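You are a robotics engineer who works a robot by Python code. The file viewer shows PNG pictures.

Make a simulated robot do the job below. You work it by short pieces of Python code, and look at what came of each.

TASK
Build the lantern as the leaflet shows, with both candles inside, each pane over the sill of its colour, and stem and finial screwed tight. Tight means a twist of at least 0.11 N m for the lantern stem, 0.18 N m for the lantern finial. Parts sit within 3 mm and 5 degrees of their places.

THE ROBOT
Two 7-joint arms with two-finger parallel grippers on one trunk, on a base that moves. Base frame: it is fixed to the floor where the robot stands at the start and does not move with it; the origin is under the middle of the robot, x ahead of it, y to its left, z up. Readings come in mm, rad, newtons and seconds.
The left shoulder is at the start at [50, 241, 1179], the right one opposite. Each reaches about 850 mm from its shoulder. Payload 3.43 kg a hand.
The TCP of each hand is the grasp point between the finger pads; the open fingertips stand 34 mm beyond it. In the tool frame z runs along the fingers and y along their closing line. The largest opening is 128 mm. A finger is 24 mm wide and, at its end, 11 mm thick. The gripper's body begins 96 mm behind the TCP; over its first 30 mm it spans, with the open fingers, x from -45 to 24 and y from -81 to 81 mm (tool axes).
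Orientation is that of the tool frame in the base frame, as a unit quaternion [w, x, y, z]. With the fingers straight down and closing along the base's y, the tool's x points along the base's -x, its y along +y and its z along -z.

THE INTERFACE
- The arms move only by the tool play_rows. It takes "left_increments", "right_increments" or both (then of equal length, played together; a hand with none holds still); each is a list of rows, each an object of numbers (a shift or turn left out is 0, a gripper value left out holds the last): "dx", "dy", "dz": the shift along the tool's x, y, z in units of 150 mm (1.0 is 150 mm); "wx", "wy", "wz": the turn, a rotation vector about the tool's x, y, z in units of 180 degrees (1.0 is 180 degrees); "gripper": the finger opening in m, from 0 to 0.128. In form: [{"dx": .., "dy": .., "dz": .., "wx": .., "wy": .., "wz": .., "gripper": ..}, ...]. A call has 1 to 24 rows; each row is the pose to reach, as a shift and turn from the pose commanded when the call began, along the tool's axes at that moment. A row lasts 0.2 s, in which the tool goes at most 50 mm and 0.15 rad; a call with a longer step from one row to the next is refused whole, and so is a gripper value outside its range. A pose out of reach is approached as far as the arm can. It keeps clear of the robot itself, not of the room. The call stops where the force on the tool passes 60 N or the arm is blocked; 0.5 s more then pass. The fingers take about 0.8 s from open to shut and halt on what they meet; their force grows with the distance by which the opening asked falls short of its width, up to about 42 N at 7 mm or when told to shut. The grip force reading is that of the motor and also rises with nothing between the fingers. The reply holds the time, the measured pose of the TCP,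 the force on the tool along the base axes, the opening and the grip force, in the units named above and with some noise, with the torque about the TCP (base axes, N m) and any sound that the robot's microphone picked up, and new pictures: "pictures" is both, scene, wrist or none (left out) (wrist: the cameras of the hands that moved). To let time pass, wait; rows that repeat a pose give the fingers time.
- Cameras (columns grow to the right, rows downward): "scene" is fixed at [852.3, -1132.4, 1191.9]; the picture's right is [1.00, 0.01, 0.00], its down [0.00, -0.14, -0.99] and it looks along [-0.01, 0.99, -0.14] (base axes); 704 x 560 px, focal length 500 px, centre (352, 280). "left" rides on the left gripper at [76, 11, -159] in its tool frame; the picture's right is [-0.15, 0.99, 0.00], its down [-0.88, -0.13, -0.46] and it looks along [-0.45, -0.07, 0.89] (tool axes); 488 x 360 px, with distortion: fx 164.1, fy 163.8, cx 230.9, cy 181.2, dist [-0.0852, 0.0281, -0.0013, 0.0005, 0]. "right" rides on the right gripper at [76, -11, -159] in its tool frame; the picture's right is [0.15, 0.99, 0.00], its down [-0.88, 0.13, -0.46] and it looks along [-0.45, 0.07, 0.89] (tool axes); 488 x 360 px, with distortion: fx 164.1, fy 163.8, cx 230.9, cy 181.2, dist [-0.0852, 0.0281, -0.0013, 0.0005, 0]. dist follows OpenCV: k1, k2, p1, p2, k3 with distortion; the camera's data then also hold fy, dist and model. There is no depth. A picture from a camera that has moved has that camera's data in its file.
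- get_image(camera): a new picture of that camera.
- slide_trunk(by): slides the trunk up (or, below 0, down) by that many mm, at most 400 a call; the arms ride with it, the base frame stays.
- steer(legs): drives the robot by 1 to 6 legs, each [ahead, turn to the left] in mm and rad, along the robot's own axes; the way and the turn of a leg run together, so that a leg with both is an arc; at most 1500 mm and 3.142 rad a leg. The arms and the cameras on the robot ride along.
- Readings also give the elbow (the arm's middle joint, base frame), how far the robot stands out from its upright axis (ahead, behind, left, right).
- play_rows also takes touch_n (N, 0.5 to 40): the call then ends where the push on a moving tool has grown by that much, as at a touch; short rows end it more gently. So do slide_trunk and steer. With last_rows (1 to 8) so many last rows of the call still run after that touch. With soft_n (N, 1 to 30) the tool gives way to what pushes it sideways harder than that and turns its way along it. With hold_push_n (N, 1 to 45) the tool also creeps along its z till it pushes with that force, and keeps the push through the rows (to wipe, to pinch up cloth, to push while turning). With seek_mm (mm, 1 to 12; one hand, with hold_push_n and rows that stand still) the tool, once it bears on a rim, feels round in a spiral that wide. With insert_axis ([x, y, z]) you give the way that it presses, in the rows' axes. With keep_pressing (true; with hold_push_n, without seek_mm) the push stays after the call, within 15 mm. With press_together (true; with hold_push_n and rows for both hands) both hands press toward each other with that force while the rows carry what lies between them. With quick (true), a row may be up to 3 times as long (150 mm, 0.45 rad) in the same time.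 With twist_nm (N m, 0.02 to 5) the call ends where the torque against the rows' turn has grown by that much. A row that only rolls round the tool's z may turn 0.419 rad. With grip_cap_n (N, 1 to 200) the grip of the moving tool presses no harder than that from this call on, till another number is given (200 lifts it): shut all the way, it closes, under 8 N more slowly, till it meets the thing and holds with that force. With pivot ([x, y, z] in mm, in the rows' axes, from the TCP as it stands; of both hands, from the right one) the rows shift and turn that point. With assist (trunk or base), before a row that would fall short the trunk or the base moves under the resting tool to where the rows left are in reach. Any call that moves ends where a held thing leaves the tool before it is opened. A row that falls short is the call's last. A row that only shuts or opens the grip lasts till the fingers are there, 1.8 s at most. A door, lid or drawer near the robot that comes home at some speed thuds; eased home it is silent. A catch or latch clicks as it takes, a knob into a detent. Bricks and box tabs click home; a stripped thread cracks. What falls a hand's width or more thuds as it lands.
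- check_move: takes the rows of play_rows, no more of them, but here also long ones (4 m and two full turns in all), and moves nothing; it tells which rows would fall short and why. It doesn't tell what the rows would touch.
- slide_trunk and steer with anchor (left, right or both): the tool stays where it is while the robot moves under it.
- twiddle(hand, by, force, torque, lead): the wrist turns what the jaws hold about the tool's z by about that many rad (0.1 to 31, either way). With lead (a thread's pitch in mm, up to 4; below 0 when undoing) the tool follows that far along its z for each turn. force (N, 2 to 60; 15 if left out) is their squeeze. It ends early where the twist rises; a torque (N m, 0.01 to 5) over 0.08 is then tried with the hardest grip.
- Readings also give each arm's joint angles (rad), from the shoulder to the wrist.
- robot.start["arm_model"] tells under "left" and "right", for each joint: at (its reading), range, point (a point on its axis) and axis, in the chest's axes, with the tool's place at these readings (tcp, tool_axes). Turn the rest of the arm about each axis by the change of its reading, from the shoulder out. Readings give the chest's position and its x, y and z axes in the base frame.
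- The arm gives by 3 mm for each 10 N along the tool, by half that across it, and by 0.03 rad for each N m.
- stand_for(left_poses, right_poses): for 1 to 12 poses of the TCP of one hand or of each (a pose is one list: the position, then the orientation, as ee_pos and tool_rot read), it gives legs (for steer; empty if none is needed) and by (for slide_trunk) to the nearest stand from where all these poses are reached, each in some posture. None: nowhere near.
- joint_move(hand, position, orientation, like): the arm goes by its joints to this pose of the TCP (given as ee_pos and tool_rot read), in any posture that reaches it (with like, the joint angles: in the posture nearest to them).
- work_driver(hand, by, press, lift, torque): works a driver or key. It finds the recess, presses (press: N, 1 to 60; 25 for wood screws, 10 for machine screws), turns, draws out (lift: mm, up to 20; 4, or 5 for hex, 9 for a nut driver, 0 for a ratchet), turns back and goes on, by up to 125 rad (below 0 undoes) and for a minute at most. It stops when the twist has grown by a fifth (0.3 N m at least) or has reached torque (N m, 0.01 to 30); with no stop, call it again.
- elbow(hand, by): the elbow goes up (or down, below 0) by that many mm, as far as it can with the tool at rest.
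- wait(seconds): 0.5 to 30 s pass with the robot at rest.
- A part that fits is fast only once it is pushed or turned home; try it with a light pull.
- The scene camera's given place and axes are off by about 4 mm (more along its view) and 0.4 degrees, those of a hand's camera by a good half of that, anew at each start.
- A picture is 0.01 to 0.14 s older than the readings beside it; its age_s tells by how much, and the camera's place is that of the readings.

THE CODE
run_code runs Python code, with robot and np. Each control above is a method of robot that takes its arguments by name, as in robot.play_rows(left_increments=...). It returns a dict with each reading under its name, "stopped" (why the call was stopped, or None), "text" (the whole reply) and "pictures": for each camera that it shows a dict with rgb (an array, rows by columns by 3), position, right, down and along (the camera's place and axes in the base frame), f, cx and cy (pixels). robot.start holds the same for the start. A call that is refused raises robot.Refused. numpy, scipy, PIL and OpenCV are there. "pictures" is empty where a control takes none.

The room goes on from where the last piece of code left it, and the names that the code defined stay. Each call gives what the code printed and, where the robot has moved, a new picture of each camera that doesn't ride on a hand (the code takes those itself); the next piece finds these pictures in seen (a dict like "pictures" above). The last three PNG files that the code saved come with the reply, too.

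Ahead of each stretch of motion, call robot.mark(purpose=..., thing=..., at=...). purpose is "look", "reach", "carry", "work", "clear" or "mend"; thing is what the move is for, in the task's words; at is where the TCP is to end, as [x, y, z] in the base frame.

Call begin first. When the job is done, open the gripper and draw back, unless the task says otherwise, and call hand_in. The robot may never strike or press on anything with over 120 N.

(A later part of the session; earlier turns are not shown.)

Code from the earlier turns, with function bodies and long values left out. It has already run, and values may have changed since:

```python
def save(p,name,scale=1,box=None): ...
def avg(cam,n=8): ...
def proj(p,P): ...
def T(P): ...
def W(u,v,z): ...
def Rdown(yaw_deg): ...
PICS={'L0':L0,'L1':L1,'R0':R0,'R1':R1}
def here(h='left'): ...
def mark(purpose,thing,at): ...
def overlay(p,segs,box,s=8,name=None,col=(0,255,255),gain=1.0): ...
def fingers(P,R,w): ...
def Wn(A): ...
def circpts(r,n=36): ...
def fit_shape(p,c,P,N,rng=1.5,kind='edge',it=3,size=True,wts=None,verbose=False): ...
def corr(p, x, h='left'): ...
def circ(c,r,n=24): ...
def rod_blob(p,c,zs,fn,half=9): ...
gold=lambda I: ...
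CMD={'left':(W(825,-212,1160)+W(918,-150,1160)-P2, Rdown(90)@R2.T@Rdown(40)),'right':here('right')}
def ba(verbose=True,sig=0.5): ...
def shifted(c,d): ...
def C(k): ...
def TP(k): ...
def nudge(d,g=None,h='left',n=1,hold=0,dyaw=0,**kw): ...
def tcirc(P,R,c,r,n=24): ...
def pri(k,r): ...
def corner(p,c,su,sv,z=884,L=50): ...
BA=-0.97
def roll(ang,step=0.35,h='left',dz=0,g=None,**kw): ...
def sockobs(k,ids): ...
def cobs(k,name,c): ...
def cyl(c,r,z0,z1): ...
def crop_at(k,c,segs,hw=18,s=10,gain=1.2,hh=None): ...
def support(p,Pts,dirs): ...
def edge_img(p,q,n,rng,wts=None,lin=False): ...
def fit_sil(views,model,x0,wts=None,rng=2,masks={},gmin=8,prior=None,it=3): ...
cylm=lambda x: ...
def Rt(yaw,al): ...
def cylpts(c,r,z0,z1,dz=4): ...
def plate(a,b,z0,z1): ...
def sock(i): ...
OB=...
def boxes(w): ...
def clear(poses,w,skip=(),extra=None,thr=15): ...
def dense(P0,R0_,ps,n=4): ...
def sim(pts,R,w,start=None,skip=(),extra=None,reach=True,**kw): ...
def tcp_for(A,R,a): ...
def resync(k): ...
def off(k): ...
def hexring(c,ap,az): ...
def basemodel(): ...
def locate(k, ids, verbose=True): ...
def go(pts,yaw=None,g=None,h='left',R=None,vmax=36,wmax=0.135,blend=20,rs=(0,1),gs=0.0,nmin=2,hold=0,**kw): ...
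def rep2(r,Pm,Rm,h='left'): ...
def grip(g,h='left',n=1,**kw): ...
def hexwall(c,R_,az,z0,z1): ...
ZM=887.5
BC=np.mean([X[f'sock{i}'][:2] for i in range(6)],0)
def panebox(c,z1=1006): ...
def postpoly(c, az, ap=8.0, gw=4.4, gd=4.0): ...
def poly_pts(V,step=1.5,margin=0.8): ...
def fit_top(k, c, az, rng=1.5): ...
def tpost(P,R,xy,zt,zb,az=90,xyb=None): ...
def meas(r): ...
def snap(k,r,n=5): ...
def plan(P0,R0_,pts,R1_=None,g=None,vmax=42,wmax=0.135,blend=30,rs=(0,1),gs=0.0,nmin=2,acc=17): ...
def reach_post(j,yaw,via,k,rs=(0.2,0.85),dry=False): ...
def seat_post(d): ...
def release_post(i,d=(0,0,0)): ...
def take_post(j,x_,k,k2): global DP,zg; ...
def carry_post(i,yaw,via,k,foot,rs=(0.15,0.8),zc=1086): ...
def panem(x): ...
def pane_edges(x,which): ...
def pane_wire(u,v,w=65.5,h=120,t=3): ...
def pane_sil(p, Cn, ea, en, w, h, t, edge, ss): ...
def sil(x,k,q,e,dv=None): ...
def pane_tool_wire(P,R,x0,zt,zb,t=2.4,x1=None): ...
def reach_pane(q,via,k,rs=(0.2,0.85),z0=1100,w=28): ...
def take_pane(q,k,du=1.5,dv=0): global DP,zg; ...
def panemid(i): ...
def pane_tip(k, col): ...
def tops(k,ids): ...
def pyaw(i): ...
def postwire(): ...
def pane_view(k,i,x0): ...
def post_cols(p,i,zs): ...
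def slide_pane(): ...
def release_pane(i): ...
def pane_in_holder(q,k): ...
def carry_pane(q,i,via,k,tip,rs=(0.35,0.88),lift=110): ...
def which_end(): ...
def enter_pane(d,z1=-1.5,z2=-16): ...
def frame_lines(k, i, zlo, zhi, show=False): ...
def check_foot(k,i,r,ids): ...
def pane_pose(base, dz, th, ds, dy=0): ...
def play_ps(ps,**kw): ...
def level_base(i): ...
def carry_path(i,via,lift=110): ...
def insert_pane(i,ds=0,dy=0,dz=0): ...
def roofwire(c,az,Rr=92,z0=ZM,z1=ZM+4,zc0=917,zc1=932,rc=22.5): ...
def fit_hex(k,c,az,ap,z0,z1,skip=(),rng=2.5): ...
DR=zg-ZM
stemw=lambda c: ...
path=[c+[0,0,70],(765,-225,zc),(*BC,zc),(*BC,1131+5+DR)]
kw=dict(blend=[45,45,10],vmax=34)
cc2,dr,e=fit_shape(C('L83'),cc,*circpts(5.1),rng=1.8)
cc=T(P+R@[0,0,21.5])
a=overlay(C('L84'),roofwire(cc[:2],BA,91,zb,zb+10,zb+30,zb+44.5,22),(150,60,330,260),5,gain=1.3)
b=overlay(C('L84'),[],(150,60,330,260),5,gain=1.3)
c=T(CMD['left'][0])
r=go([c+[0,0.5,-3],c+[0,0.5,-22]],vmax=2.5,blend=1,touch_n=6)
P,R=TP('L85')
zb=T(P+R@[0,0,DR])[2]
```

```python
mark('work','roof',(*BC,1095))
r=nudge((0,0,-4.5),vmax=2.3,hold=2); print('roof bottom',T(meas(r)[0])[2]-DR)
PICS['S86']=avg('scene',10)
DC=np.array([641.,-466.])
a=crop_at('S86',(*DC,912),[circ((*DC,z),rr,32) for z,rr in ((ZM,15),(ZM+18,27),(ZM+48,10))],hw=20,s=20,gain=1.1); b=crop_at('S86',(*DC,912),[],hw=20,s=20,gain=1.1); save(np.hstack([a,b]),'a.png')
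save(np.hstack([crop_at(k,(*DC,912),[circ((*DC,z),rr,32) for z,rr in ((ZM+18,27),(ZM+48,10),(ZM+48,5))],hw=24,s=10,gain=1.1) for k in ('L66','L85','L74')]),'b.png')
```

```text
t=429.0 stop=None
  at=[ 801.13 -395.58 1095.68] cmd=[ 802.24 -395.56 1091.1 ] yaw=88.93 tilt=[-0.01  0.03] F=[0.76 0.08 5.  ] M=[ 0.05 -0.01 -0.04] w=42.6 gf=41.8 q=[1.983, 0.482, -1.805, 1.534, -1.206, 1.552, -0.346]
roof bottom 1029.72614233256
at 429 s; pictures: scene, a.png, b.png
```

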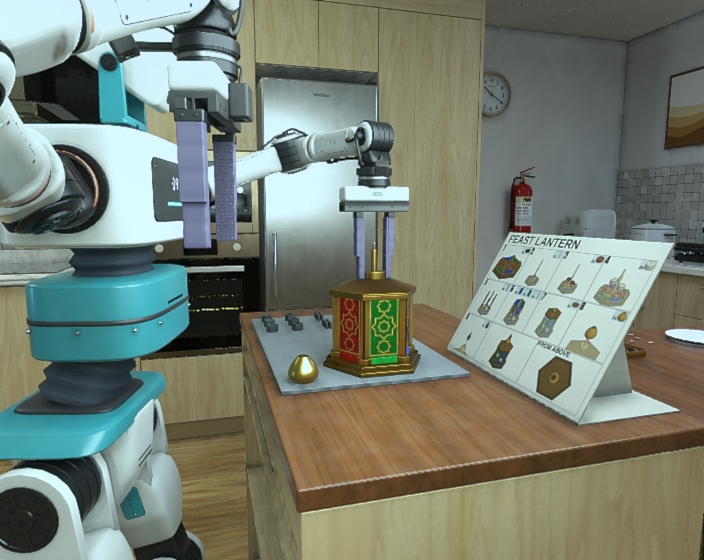

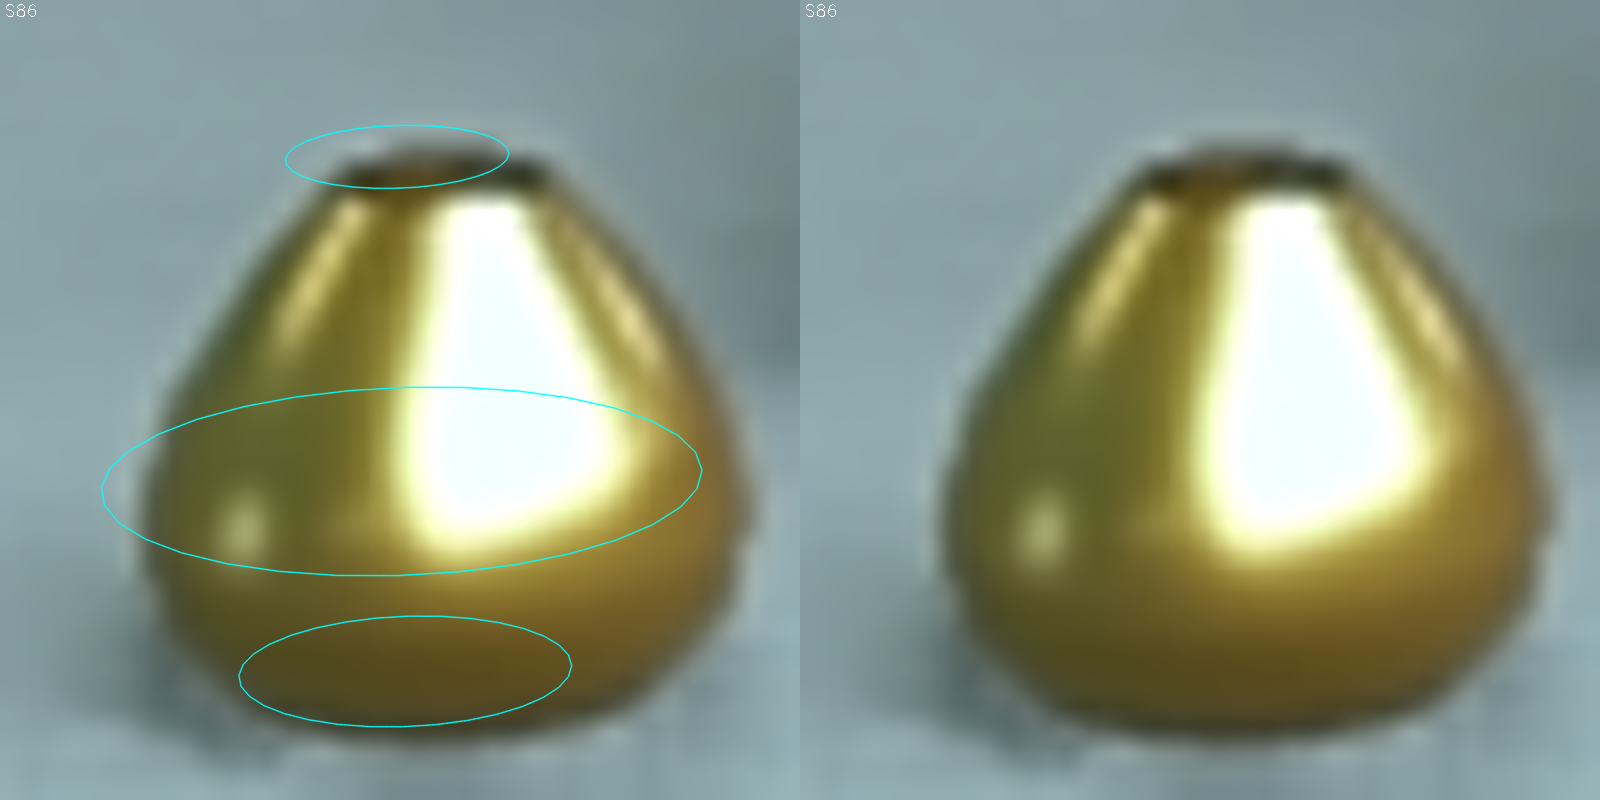

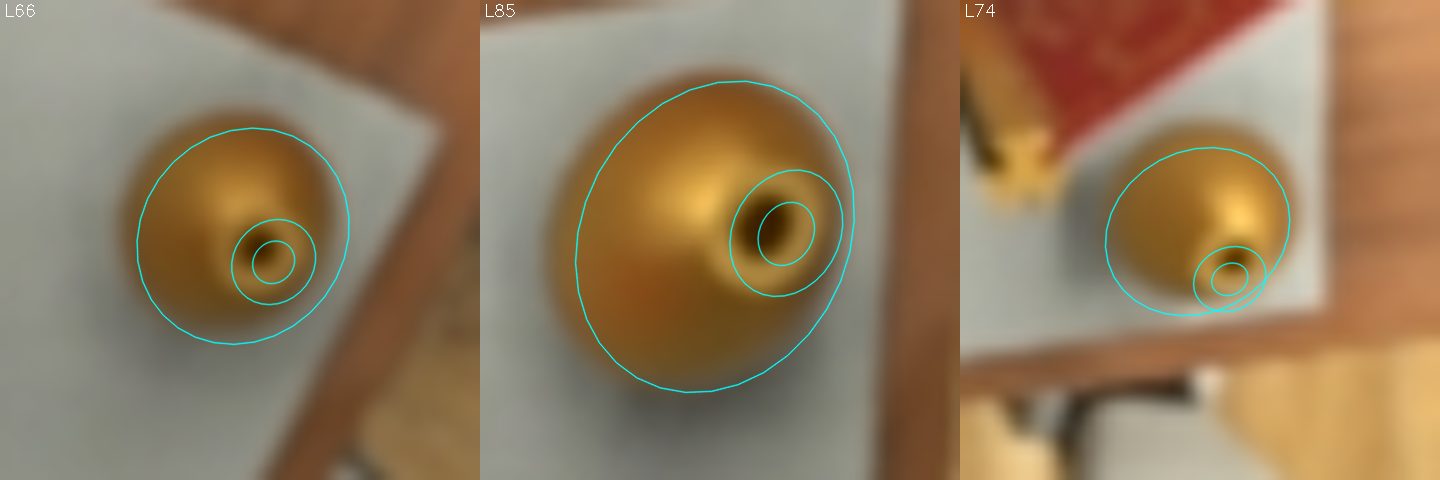

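```python
def domem(x):
    u,v,rm,zm,h,rt,rb=x; pts=[]
    for t in np.linspace(0,1,9): pts.append(circ((u,v,ZM+zm*t),rb+(rm-rb)*np.sqrt(max(0,1-(1-t)**2))*0.5+(rm-rb)*(1-(1-t)**2)*0.5,72))
    for t in np.linspace(0,1,12): pts.append(circ((u,v,ZM+zm+(h-zm)*t),rm-(rm-rt)*t**1.6,72))
    return np.vstack(pts)
xd,e=fit_sil(['S86','L66','L71','L83','L84','L85'],domem,[645,-468,27.3,15,46.5,9.5,18],prior=[5,5,2,4,3,2,4]); print(xd,e)
DC=xd[:2]
for z in (932,934,936):
    print(z,[np.round(fit_shape(C(k),(*DC,z),*circpts(5),rng=1.6)[0][:2],1) for k in ('L66','L71','L83','L85','L74')])
dw=lambda c,x=xd:[circ((*c,z),rr,32) for z,rr in ((ZM,x[6]),(ZM+x[3],x[2]),(ZM+x[4],x[5]),(ZM+x[4],5))]
a=crop_at('S86',(*DC,912),dw(DC),hw=20,s=12,gain=1.1); save(np.hstack([a]+[crop_at(k,(*DC,912),dw(DC),hw=24,s=10,gain=1.1) for k in ('L66','L85','L74')]),'b.png')
OB['roofset']=np.vstack([T(hexring((*BC,z),ap,BA+30)[j]) for z,ap in ((1030,79),(1041,79),(1050,52)) for j in range(6)]+[T(q) for z in (1060,1074) for q in circ((*BC,z),22)]+[plate(BC+91*np.array([np.cos(a),np.sin(a)]),BC+91*np.array([np.cos(a+np.pi/3),np.sin(a+np.pi/3)]),1030,1041) for a in np.radians(BA+60*np.arange(6))])
print(T(here('right')[0]), boxes(55))
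```

```text
[ 644.74 -468.04   27.23   15.19   45.5    10.93   18.82] 0.27
932 [array([ 645. , -467.4]), array([ 644.1, -467.2]), array([ 643.7, -468.3]), array([ 643.5, -467.7]), array([ 645.2, -468.7])]
934 [array([ 645.7, -467.6]), array([ 644.7, -467.2]), array([ 644.4, -468.4]), array([ 644.4, -467.7]), array([ 646.3, -468.1])]
936 [array([ 646.3, -467.7]), array([ 645.3, -467.3]), array([ 645. , -468.4]), array([ 645.3, -467.7]), array([ 647.4, -467.5])]
[ 494.35 -746.74 1190.08] {'body': ([-24, -81, -150], [24, 81, -96]), 'conn': ([-45, -14, -140], [-24, 14, -96]), 'wrist': ([-35, -35, -200], [35, 35, -150]), 'wrist2': ([-46, -46, -272], [46, 46, -200]), 'cam': ([30, -8, -195], [102, 30, -150]), 'tip1': ([-12, 27.5, -11], [12, 38.5, 34]), 'fing1': ([-12, 27.5, -96], [12, 46.5, -11]), 'tip-1': ([-12, -38.5, -11], [12, -27.5, 34]), 'fing-1': ([-12, -46.5, -96], [12, -27.5, -11])}
at 429 s; pictures: b.png
```

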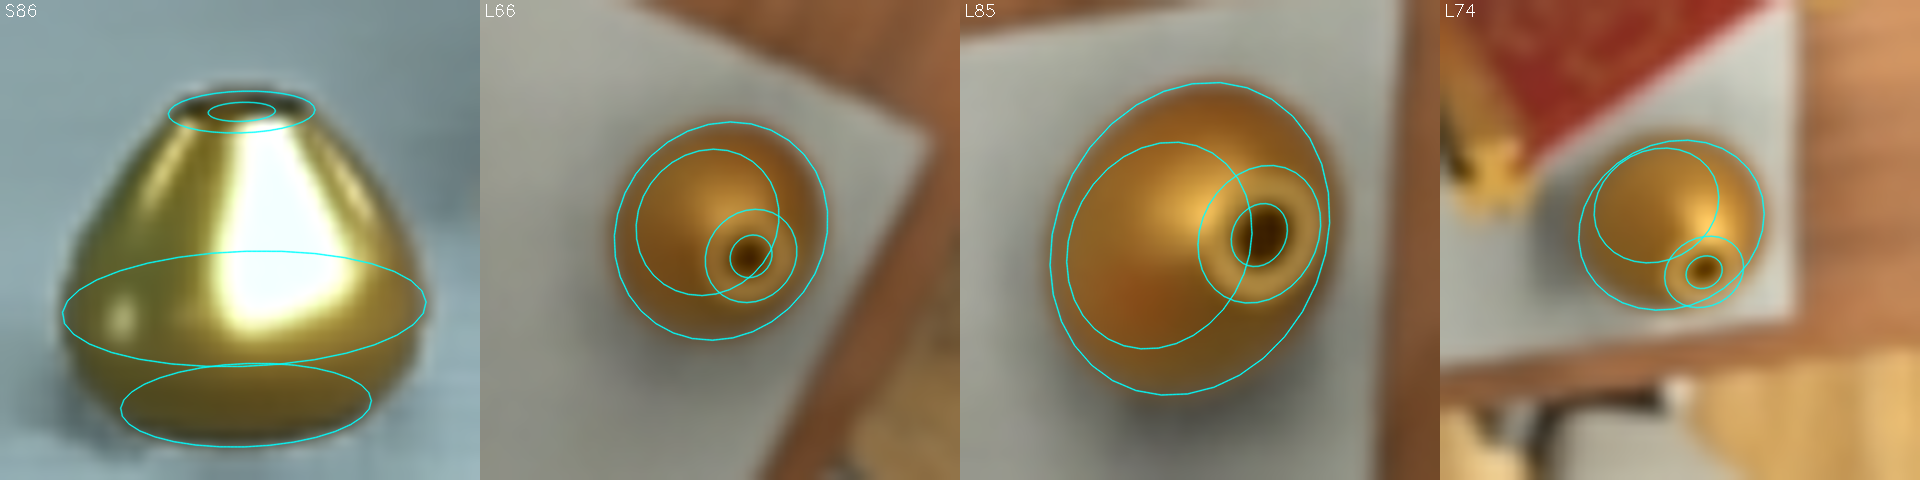

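```python
DC=np.array([644.8,-467.9])
c=T(CMD['left'][0]); st=(W(c[0],c[1],1096.2),CMD['left'][1])
path=[(802,-396,1112),(795,-455,1118),(690,-480,1105),(*DC,1050),(*DC,985)]
kw=dict(rs=(0.3,0.75),blend=[10,25,45,25],vmax=38)
sim(path,Rdown(45),68,start=st,**kw)
sim([(*DC,925.5)],Rdown(45),68,start=(W(*DC,985),Rdown(45)))
```

```text
14 rows every row is in reach {'roofset': (11.5, 'tip-1', 5)}
4 rows every row is in reach {'dome': (3.9, 'fing1', 15)}
at 429 s; pictures: scene
```

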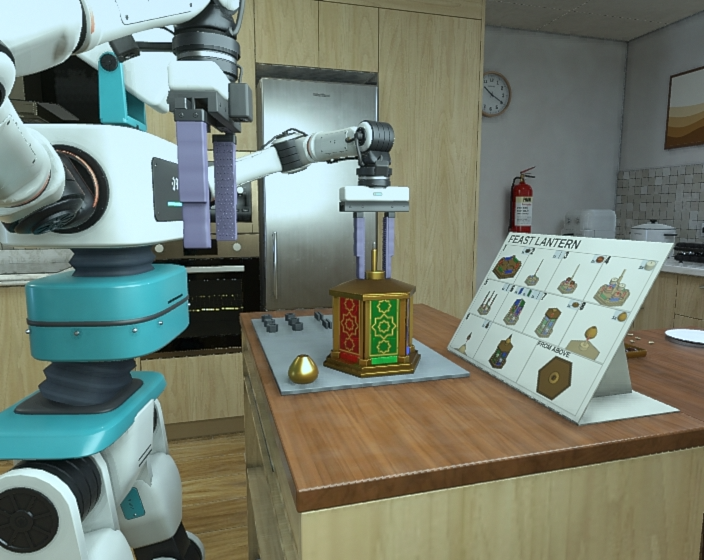

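```python
mark('clear','roof',(802,-396,1112))
r=nudge((0,0,4.8),g=68,n=1,hold=1,gs=0.99)
mark('reach','dome',(*DC,925.5))
r=go(path,yaw=45,**kw)
snap('L87',r); P,R=TP('L87')
print(fit_shape(C('L87'),(*DC,933.5),*circpts(5),rng=1.8), fit_sil(['L87'],domem,xd,prior=[5,5,1,.3,.3,.3,.3]), off('L87'))
a=overlay(C('L87'),fingers(P,R,68)+dw(DC),(170,100,300,220),7,gain=1.3); b=overlay(C('L87'),[],(170,100,300,220),7,gain=1.3); save(np.hstack([a,b]),'a.png')
PICS['S87']=avg('scene',8); save(crop_at('S87',(*BC,1010),roofwire(BC,BA,91,1029.7,1041,1059.7,1074.2,22),hw=60,hh=75,s=8),'b.png')
```

```text
t=429.7 stop=None
  at=[ 801.13 -395.37 1095.71] cmd=[ 802.24 -395.56 1095.9 ] yaw=88.93 tilt=[-0.01  0.04] F=[0.11 0.7  1.2 ] M=[0.02 0.   0.01] w=67.6 gf=0.1 q=[1.983, 0.483, -1.803, 1.536, -1.208, 1.552, -0.346]
t=433.1 stop=None
  at=[ 644.95 -468.24  983.6 ] cmd=[ 644.8 -467.9  985. ] yaw=45.14 tilt=[-0.36  0.19] F=[-0.67  0.2   0.5 ] M=[ 0.    0.01 -0.01] w=67.6 gf=0.1 q=[1.812, 0.279, -1.815, 1.934, -1.403, 1.328, -0.51]
(array([ 645.35, -466.57,  933.5 ]), np.float64(0.08872369227893362), np.float64(0.0936012817068135)) (array([ 645.29, -466.8 ,   27.46,   15.21,   45.48,   10.9 ,   18.81]), 0.24) [-0.15  0.34  1.4 ]
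at 433 s; pictures: scene, a.png, b.png
```

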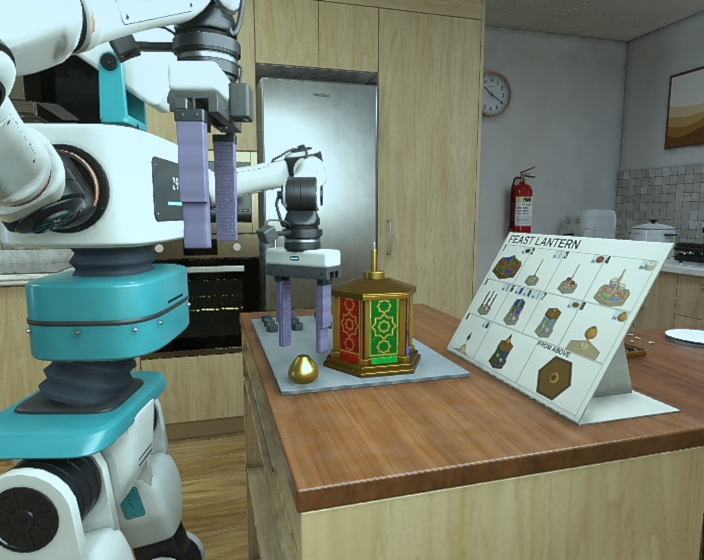

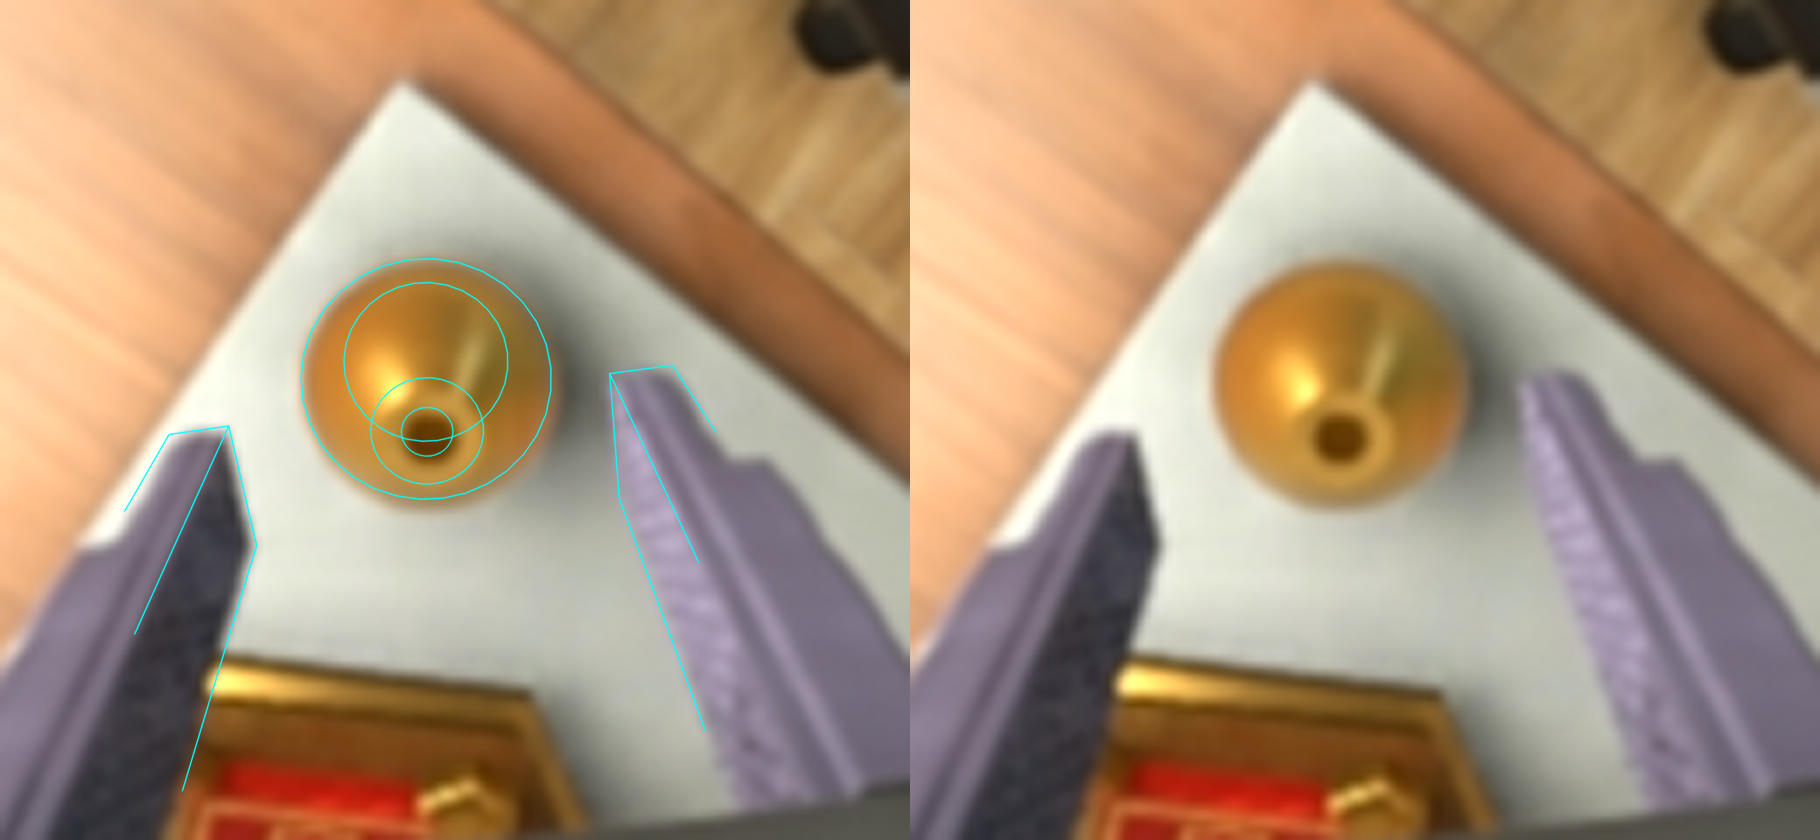

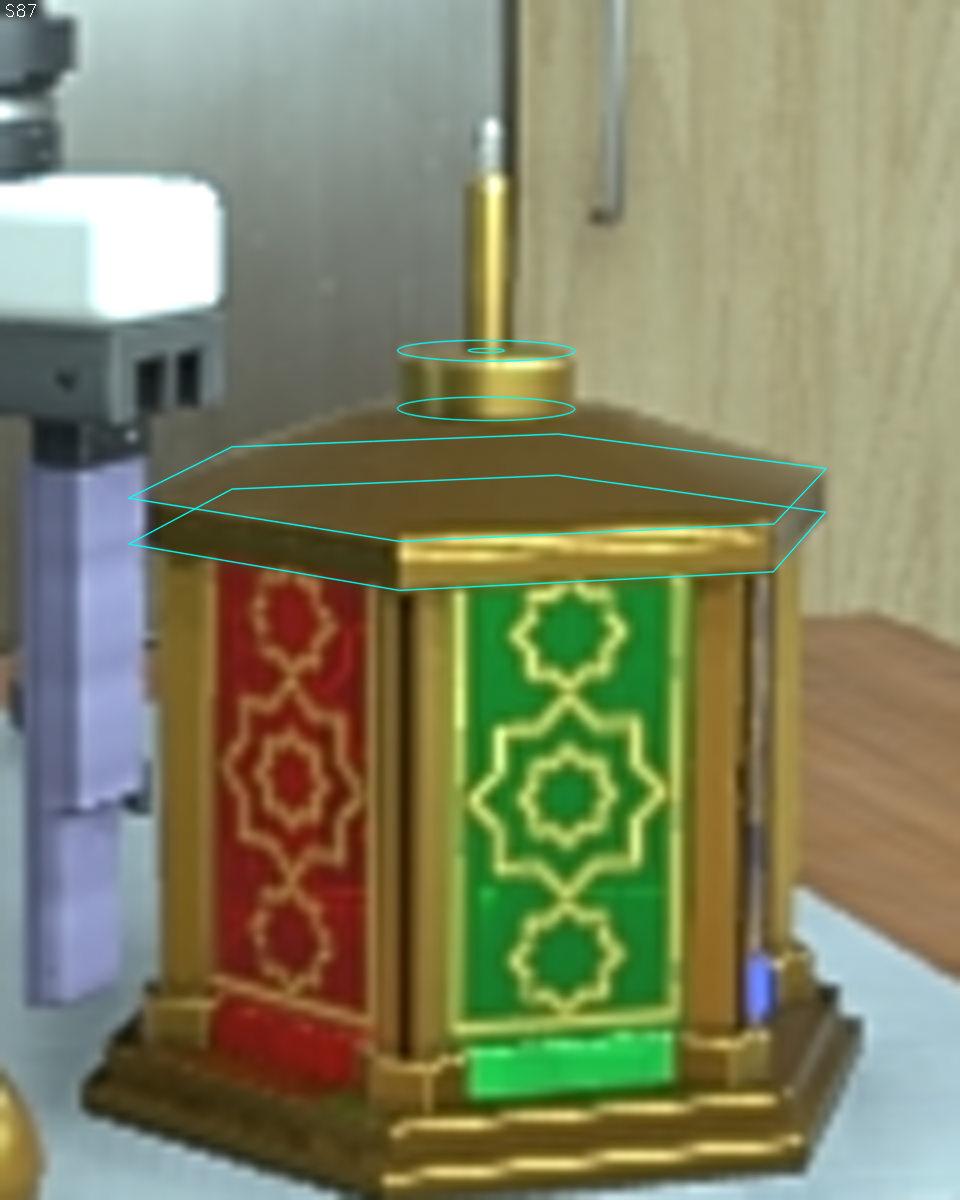

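```python
o=off('L87')*0.6
r=go([np.r_[645.4,-467.0,965]+o,np.r_[645.4,-467.0,926]+o],vmax=18,blend=4)
r=grip(0,grip_cap_n=25)
snap('L88',r); P,R=TP('L88'); zg=T(P)[2]; DD=zg-ZM
cc,dr,e=fit_shape(C('L88'),(645.3,-467,933.5),*circpts(5),rng=1.8); hD=R.T@(W(*cc)-P); print(cc,dr,e,hD,DD)
xs,e=fit_sil(['L88'],domem,xd,prior=[5,5,1,.3,.3,.3,.3]); print(xs,e,R.T@(W(*xs[:2],ZM+15)-P))
a=overlay(C('L88'),fingers(P,R,54.6)+dw(cc[:2]),(170,100,300,220),7,gain=1.3); b=overlay(C('L88'),[],(170,100,300,220),7,gain=1.3); save(np.hstack([a,b]),'a.png')
del OB['dome']
c=T(CMD['left'][0]); zc=1131+14+DD
path=[np.r_[c[:2],1090],(735,-430,zc),(*BC,zc),(*BC,1131+5+DD)]
kw=dict(blend=[55,30,10],vmax=36,rs=(0.4,0.88))
sim(path,Rdown(89),54,extra={'dome':([-28,-28,DD-46],[28,28,DD])},**kw)
```

```text
t=434.5 stop=None
  at=[ 644.25 -466.37  925.61] cmd=[ 645.31 -466.8   926.84] yaw=45.13 tilt=[-0.4   0.08] F=[-0.1   0.35 -0.9 ] M=[-0.03  0.02  0.  ] w=67.6 gf=0.1 q=[1.71, 0.26, -1.904, 1.923, -1.536, 1.248, -0.48]
t=435.4 stop=None
  at=[ 644.4  -466.44  925.54] cmd=[ 645.31 -466.8   926.84] yaw=45.13 tilt=[-0.37  0.05] F=[ 0.07  0.92 -0.1 ] M=[0.01 0.01 0.02] w=54.4 gf=20.2 q=[1.71, 0.26, -1.904, 1.923, -1.536, 1.248, -0.48]
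[ 644.89 -465.81  933.5 ] 0.20242328057491699 0.06438087501221372 [-0.76  0.13 -7.96] 38.03928303073951
[ 644.81 -466.41   27.48   15.19   45.49   10.92   18.81] 0.3 [-0.39 -0.39 23.04]
14 rows every row is in reach {'stem': (6.0, 'dome', 55)}
at 435 s; pictures: scene, a.png
```

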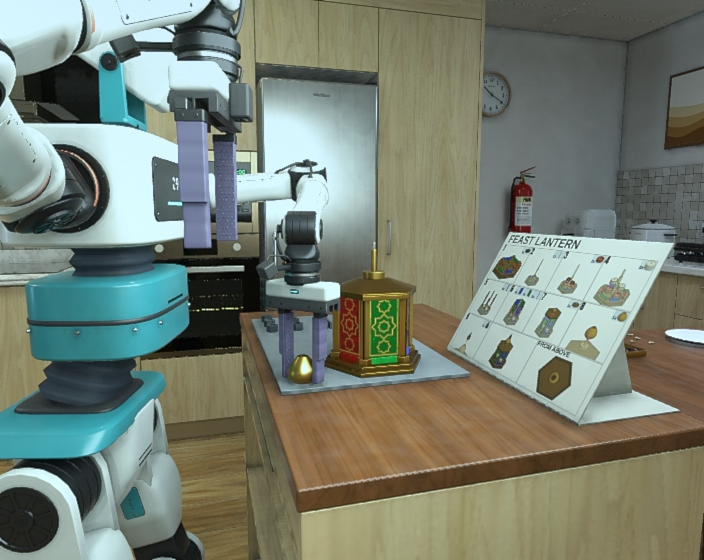

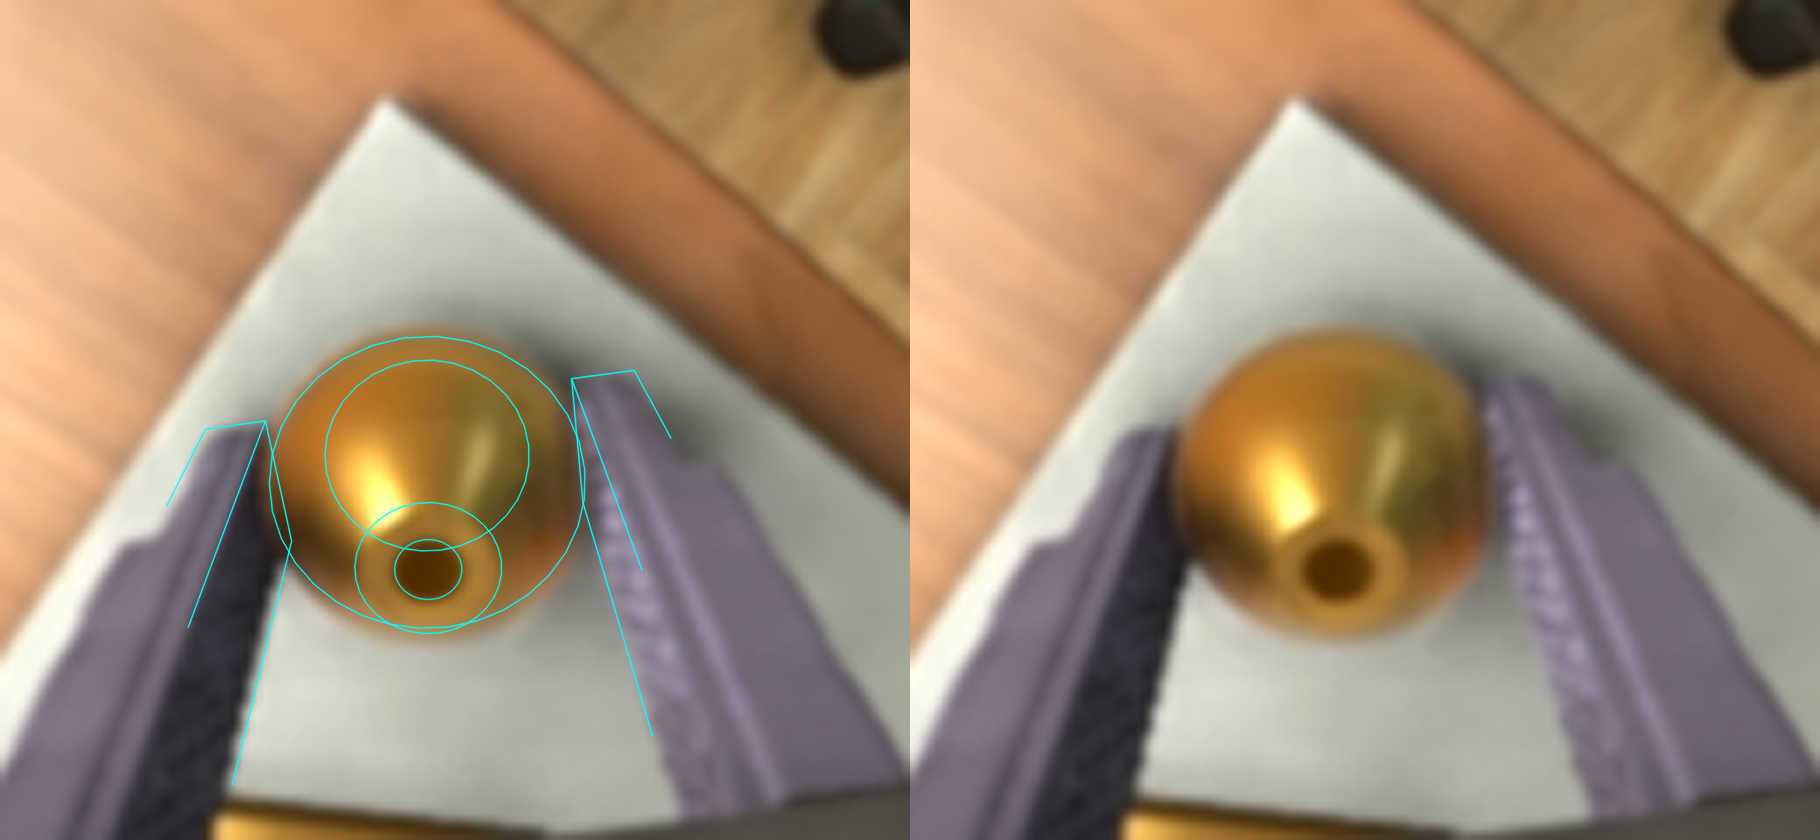

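```python
mark('carry','dome',(*BC,1074.2+DD))
r=go(path,yaw=89,**kw)
snap('L89',r); P,R=TP('L89')
cc,dr,e=fit_shape(C('L89'),T(P+R@hD),*circpts(5.2),rng=1.8); print('top hole in tool',R.T@(W(*cc)-P))
print('roof',fit_hex('L89',BC,BA,78.8,1029.7,1040,())); foot=T(P+R@[-0.45,0,DD]); print('dome foot',foot)
a=overlay(C('L89'),roofwire(BC,BA,91,1029.7,1041,1059.7,1074.2,22),(150,80,330,240),5,gain=1.2); b=overlay(C('L89'),[],(150,80,330,240),5,gain=1.2); save(np.hstack([a,b]),'a.png')
PICS['S89']=avg('scene',8); dwz=[circ((*foot[:2],foot[2]+z),rr,32) for z,rr in ((0,18.8),(15.2,27.3),(46,10.5))]
save(np.hstack([crop_at('S89',(*BC,1135),stemw(BC)+dwz,hw=25,hh=35,s=14),crop_at('S89',(*BC,1135),[],hw=25,hh=35,s=14)]),'b.png')
```

```text
t=438.7 stop=None
  at=[ 801.62 -396.84 1172.97] cmd=[ 802.04 -396.06 1174.04] yaw=88.93 tilt=[-0.28  0.19] F=[-0.16  0.15 -0.7 ] M=[ 0.01 -0.01  0.01] w=54.3 gf=24.4 q=[2.077, 0.435, -1.721, 1.395, -1.129, 1.723, -0.393]
top hole in tool [-0.79  0.15 -7.96]
roof (array([ 801.77, -396.42]), np.float64(-1.03), np.float64(77.97), 0.26)
dome foot [ 801.44 -396.26 1134.93]
at 439 s; pictures: scene, a.png, b.png
```

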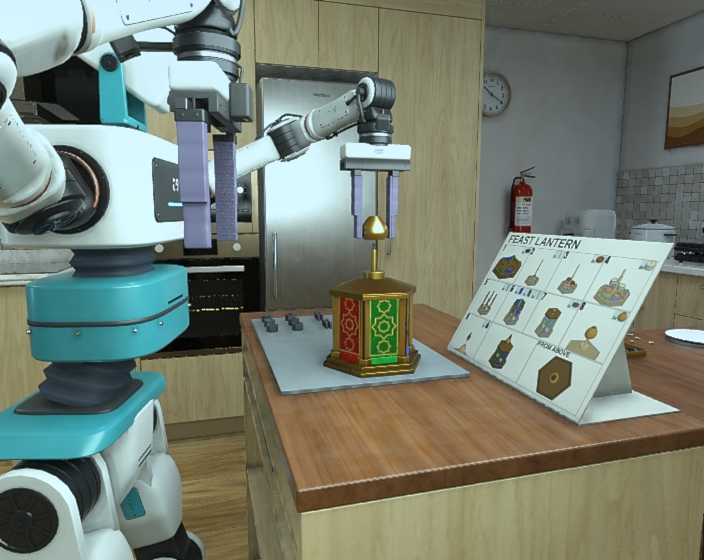

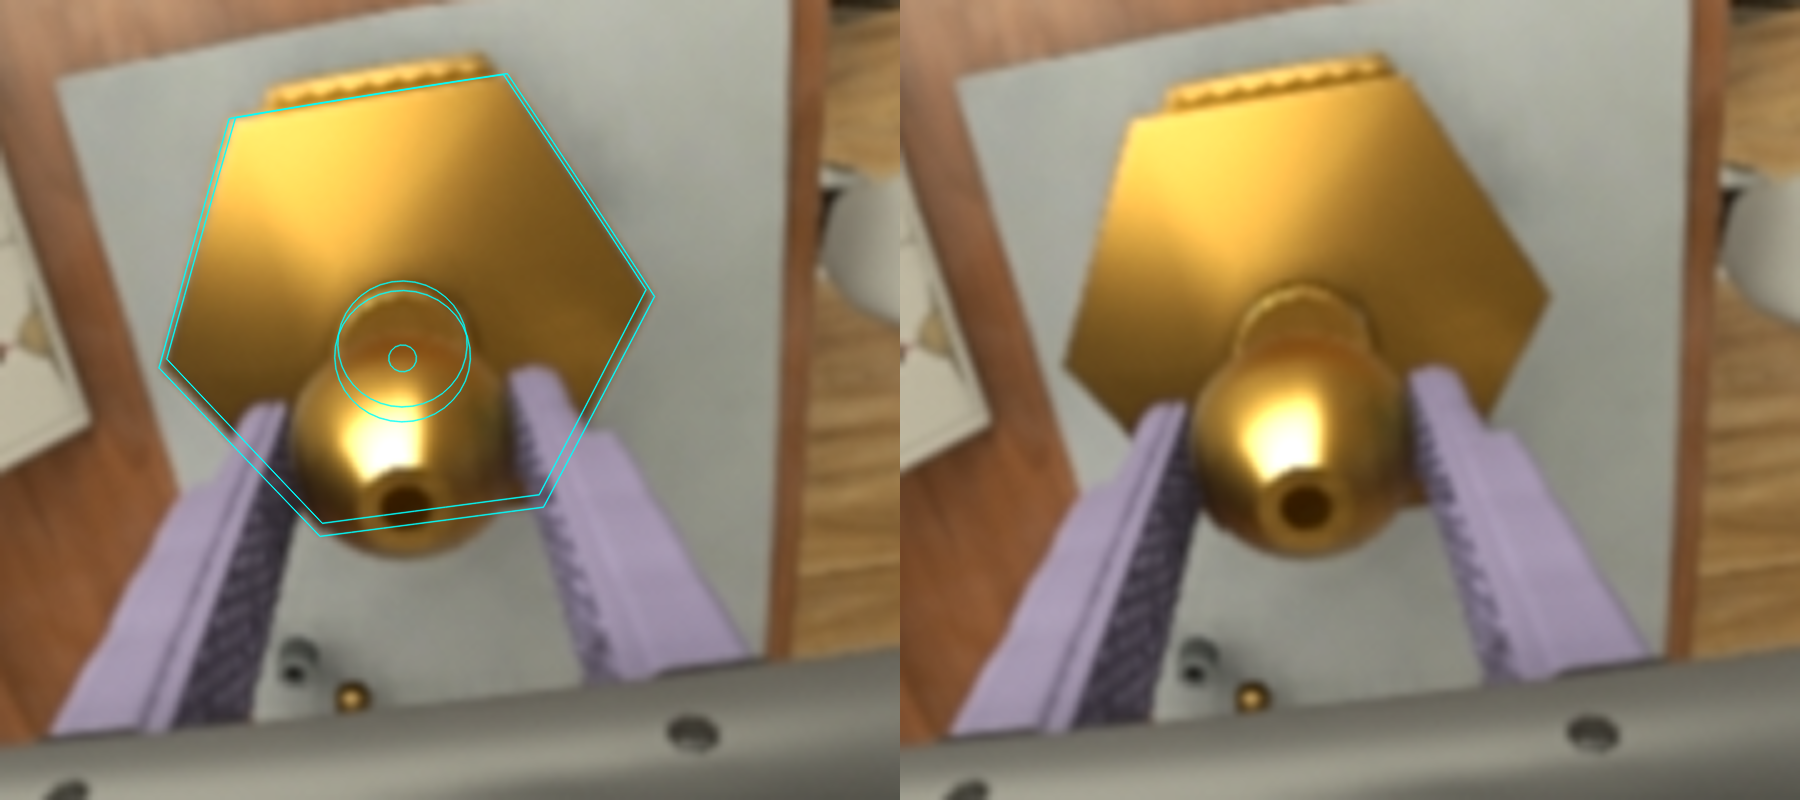

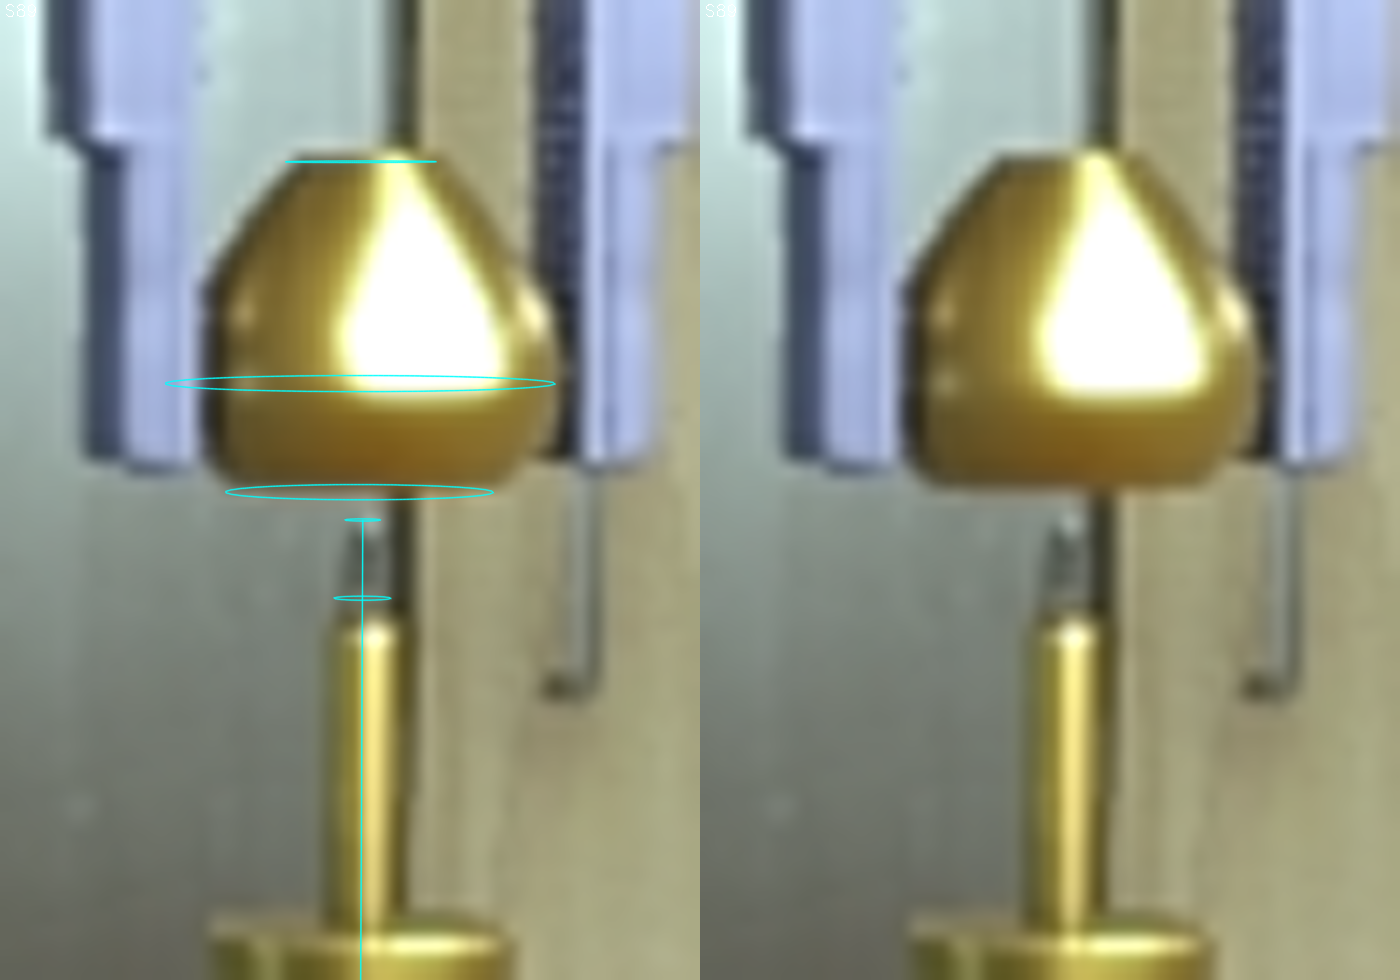

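```python
c=T(CMD['left'][0])
r=go([np.r_[c[:2]+[0.2,0.1],1069+DD]],vmax=5,touch_n=5)
snap('L90',r); P,R=TP('L90'); print('dome foot',T(P+R@[-0.45,0,DD]))
a=overlay(C('L90'),[],(170,100,300,220),7,gain=1.2); save(a,'a.png')
PICS['S90']=avg('scene',8); save(np.hstack([crop_at('S90',(*BC,1100),stemw(BC),hw=25,hh=30,s=14),crop_at('S90',(*BC,1100),[],hw=25,hh=30,s=14)]),'b.png')
```

```text
t=442.2 stop=stopped in row 14 (left hand): the force on the tool changed by as much as was asked; the comma
  at=[ 801.57 -395.78 1111.51] cmd=[ 802.23 -395.96 1111.6 ] yaw=88.89 tilt=[-0.3   0.22] F=[-0.36  0.53  0.1 ] M=[0.01 0.02 0.01] w=54.3 gf=24.5 q=[1.995, 0.475, -1.777, 1.508, -1.194, 1.595, -0.353]
dome foot [ 801.38 -395.18 1073.47]
at 442 s; pictures: scene, a.png, b.png
```

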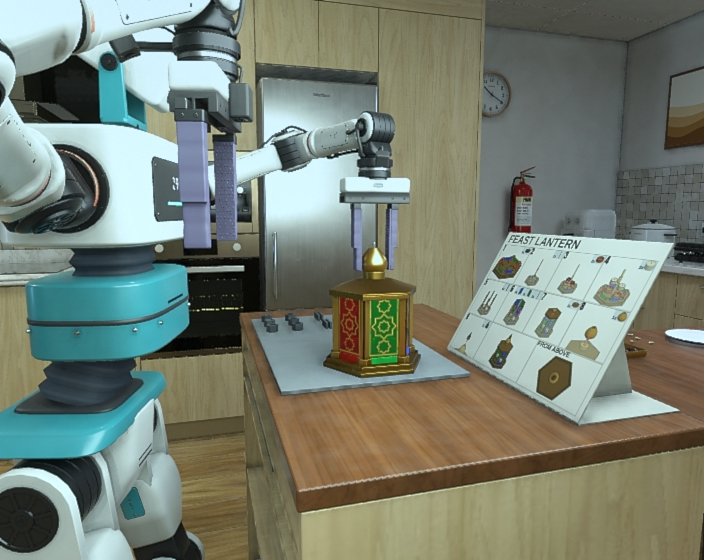

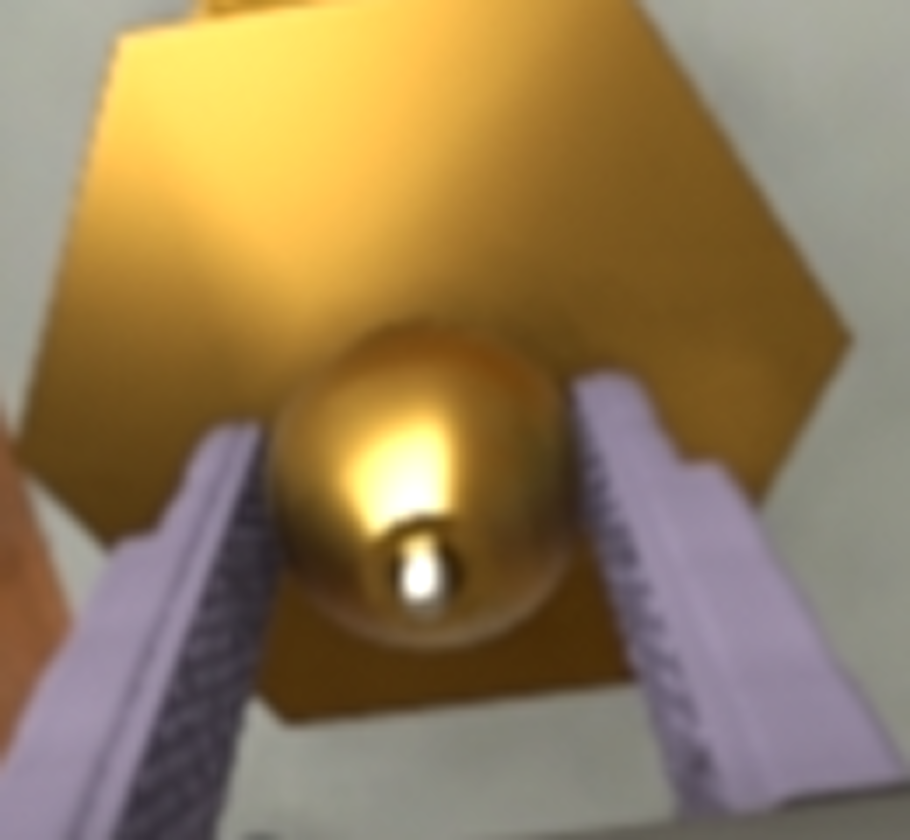

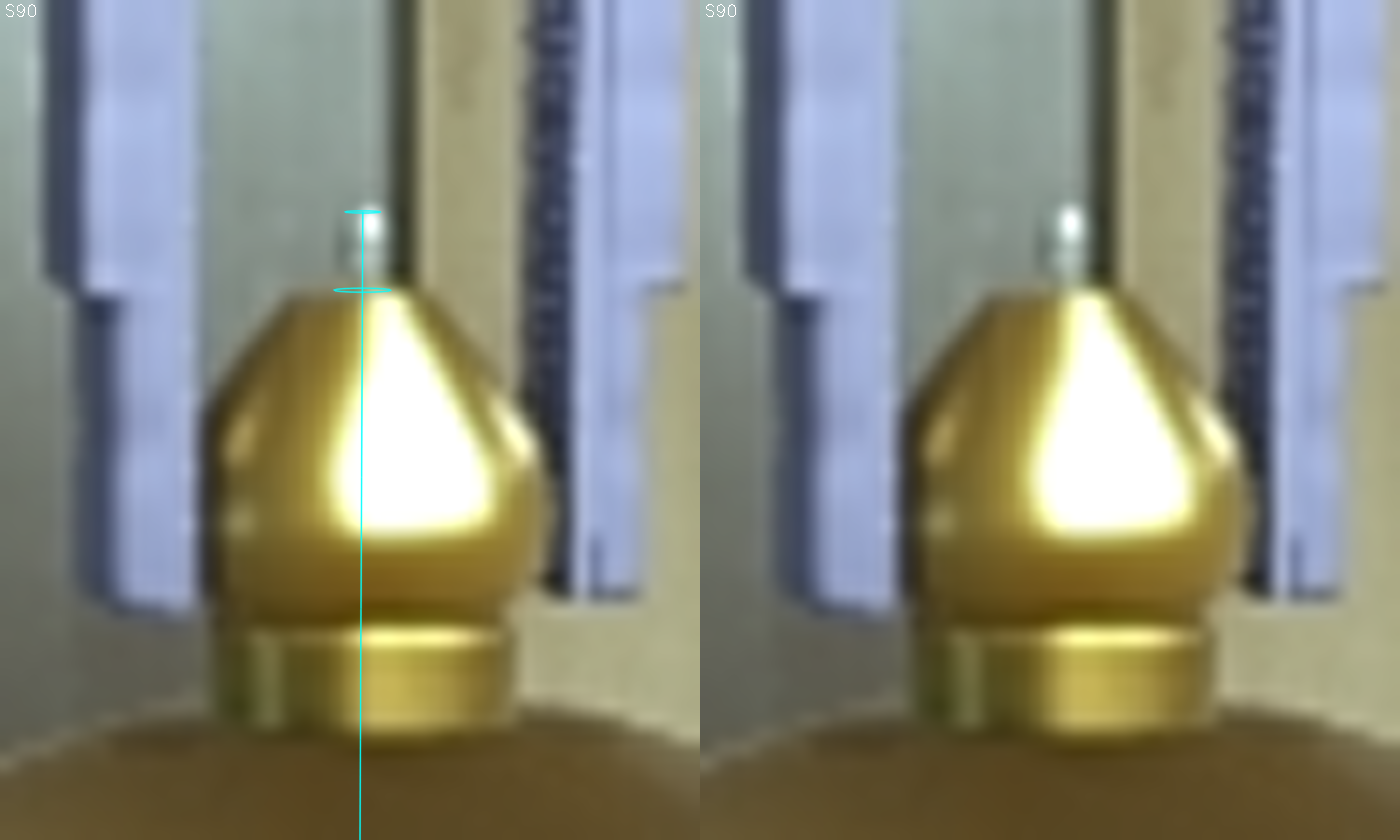

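```python
FC=np.array([884.,-110.])
cand=[]
for k in PICS:
    try:
        p=C(k); q=proj(p,W(*FC,ZM+20))[0]; d=W(*FC,ZM+20)-p['position']; H_,W_=p['rgb'].shape[:2]
        if d@p['along']>0 and 15<q[0]<W_-15 and 15<q[1]<H_-15 and k[0]!='S':
            cand.append((round(np.linalg.norm(d)),round(np.degrees(np.arccos(-d[2]/np.linalg.norm(d)))),k,np.round(q)))
    except Exception as ex: pass
for c_ in sorted(cand,key=lambda a:a[0])[:45]: print(c_)
ks=[c_[2] for c_ in sorted(cand,key=lambda a:a[0])[:15]]
ims=[crop_at(k,(*FC,ZM+20),[],hw=20,s=8,gain=1.2) for k in ks]
save(np.vstack([np.hstack(ims[i:i+5]) for i in (0,5,10)]),'a.png')
ims=[crop_at(k,(*FC,ZM+20),[],hw=14,hh=18,s=14,gain=1.2) for k in ('S1','S9','S20','S27')]
save(np.hstack(ims),'b.png')
```

```text
(236, 39, 'L11', array([190., 178.]))
(271, 9, 'L53', array([251., 117.]))
(271, 11, 'L60', array([207., 123.]))
(275, 51, 'L12', array([210., 212.]))
(278, 16, 'L76', array([243.,  38.]))
(280, 17, 'L73', array([192.,  48.]))
(286, 46, 'L18', array([174., 199.]))
(291, 23, 'L47', array([164., 131.]))
(297, 26, 'L65', array([143.,  57.]))
(307, 7, 'L52', array([248., 114.]))
(309, 10, 'L59', array([208., 121.]))
(310, 30, 'L25', array([125.,  83.]))
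(313, 14, 'L75', array([241.,  46.]))
(316, 15, 'L72', array([196.,  54.]))
(322, 54, 'L21', array([196., 223.]))
(326, 21, 'L46', array([169., 127.]))
(333, 24, 'L64', array([153.,  63.]))
(333, 52, 'L82', array([135., 231.]))
(342, 20, 'L4', array([248., 159.]))
(346, 40, 'L31', array([77., 63.]))
(346, 23, 'L33', array([276.,  16.]))
(354, 48, 'L81', array([143., 219.]))
(357, 26, 'L24', array([143.,  86.]))
(361, 58, 'L13', array([ 20., 158.]))
(362, 33, 'L41', array([114.,  72.]))
(368, 24, 'L26', array([159., 123.]))
(373, 56, 'L22', array([ 35., 156.]))
(385, 18, 'L5', array([246., 152.]))
(386, 34, 'L36', array([104.,  25.]))
(387, 35, 'L30', array([104.,  72.]))
(398, 44, 'L45', array([107., 171.]))
(399, 63, 'L17', array([405., 194.]))
(408, 62, 'L16', array([396., 189.]))
(412, 42, 'L44', array([113., 167.]))
(415, 59, 'L19', array([389., 190.]))
(424, 37, 'L9', array([370.,  19.]))
(430, 16, 'L3', array([245., 147.]))
(441, 48, 'L51', array([185., 235.]))
(443, 39, 'L8', array([377.,  89.]))
(453, 24, 'L2', array([251., 171.]))
(453, 16, 'L48', array([197., 137.]))
(458, 48, 'L35', array([136., 216.]))
(462, 49, 'L38', array([ 82., 173.]))
(467, 50, 'L80', array([250., 250.]))
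(488, 46, 'L10', array([144., 213.]))
at 442 s; pictures: a.png, b.png
```

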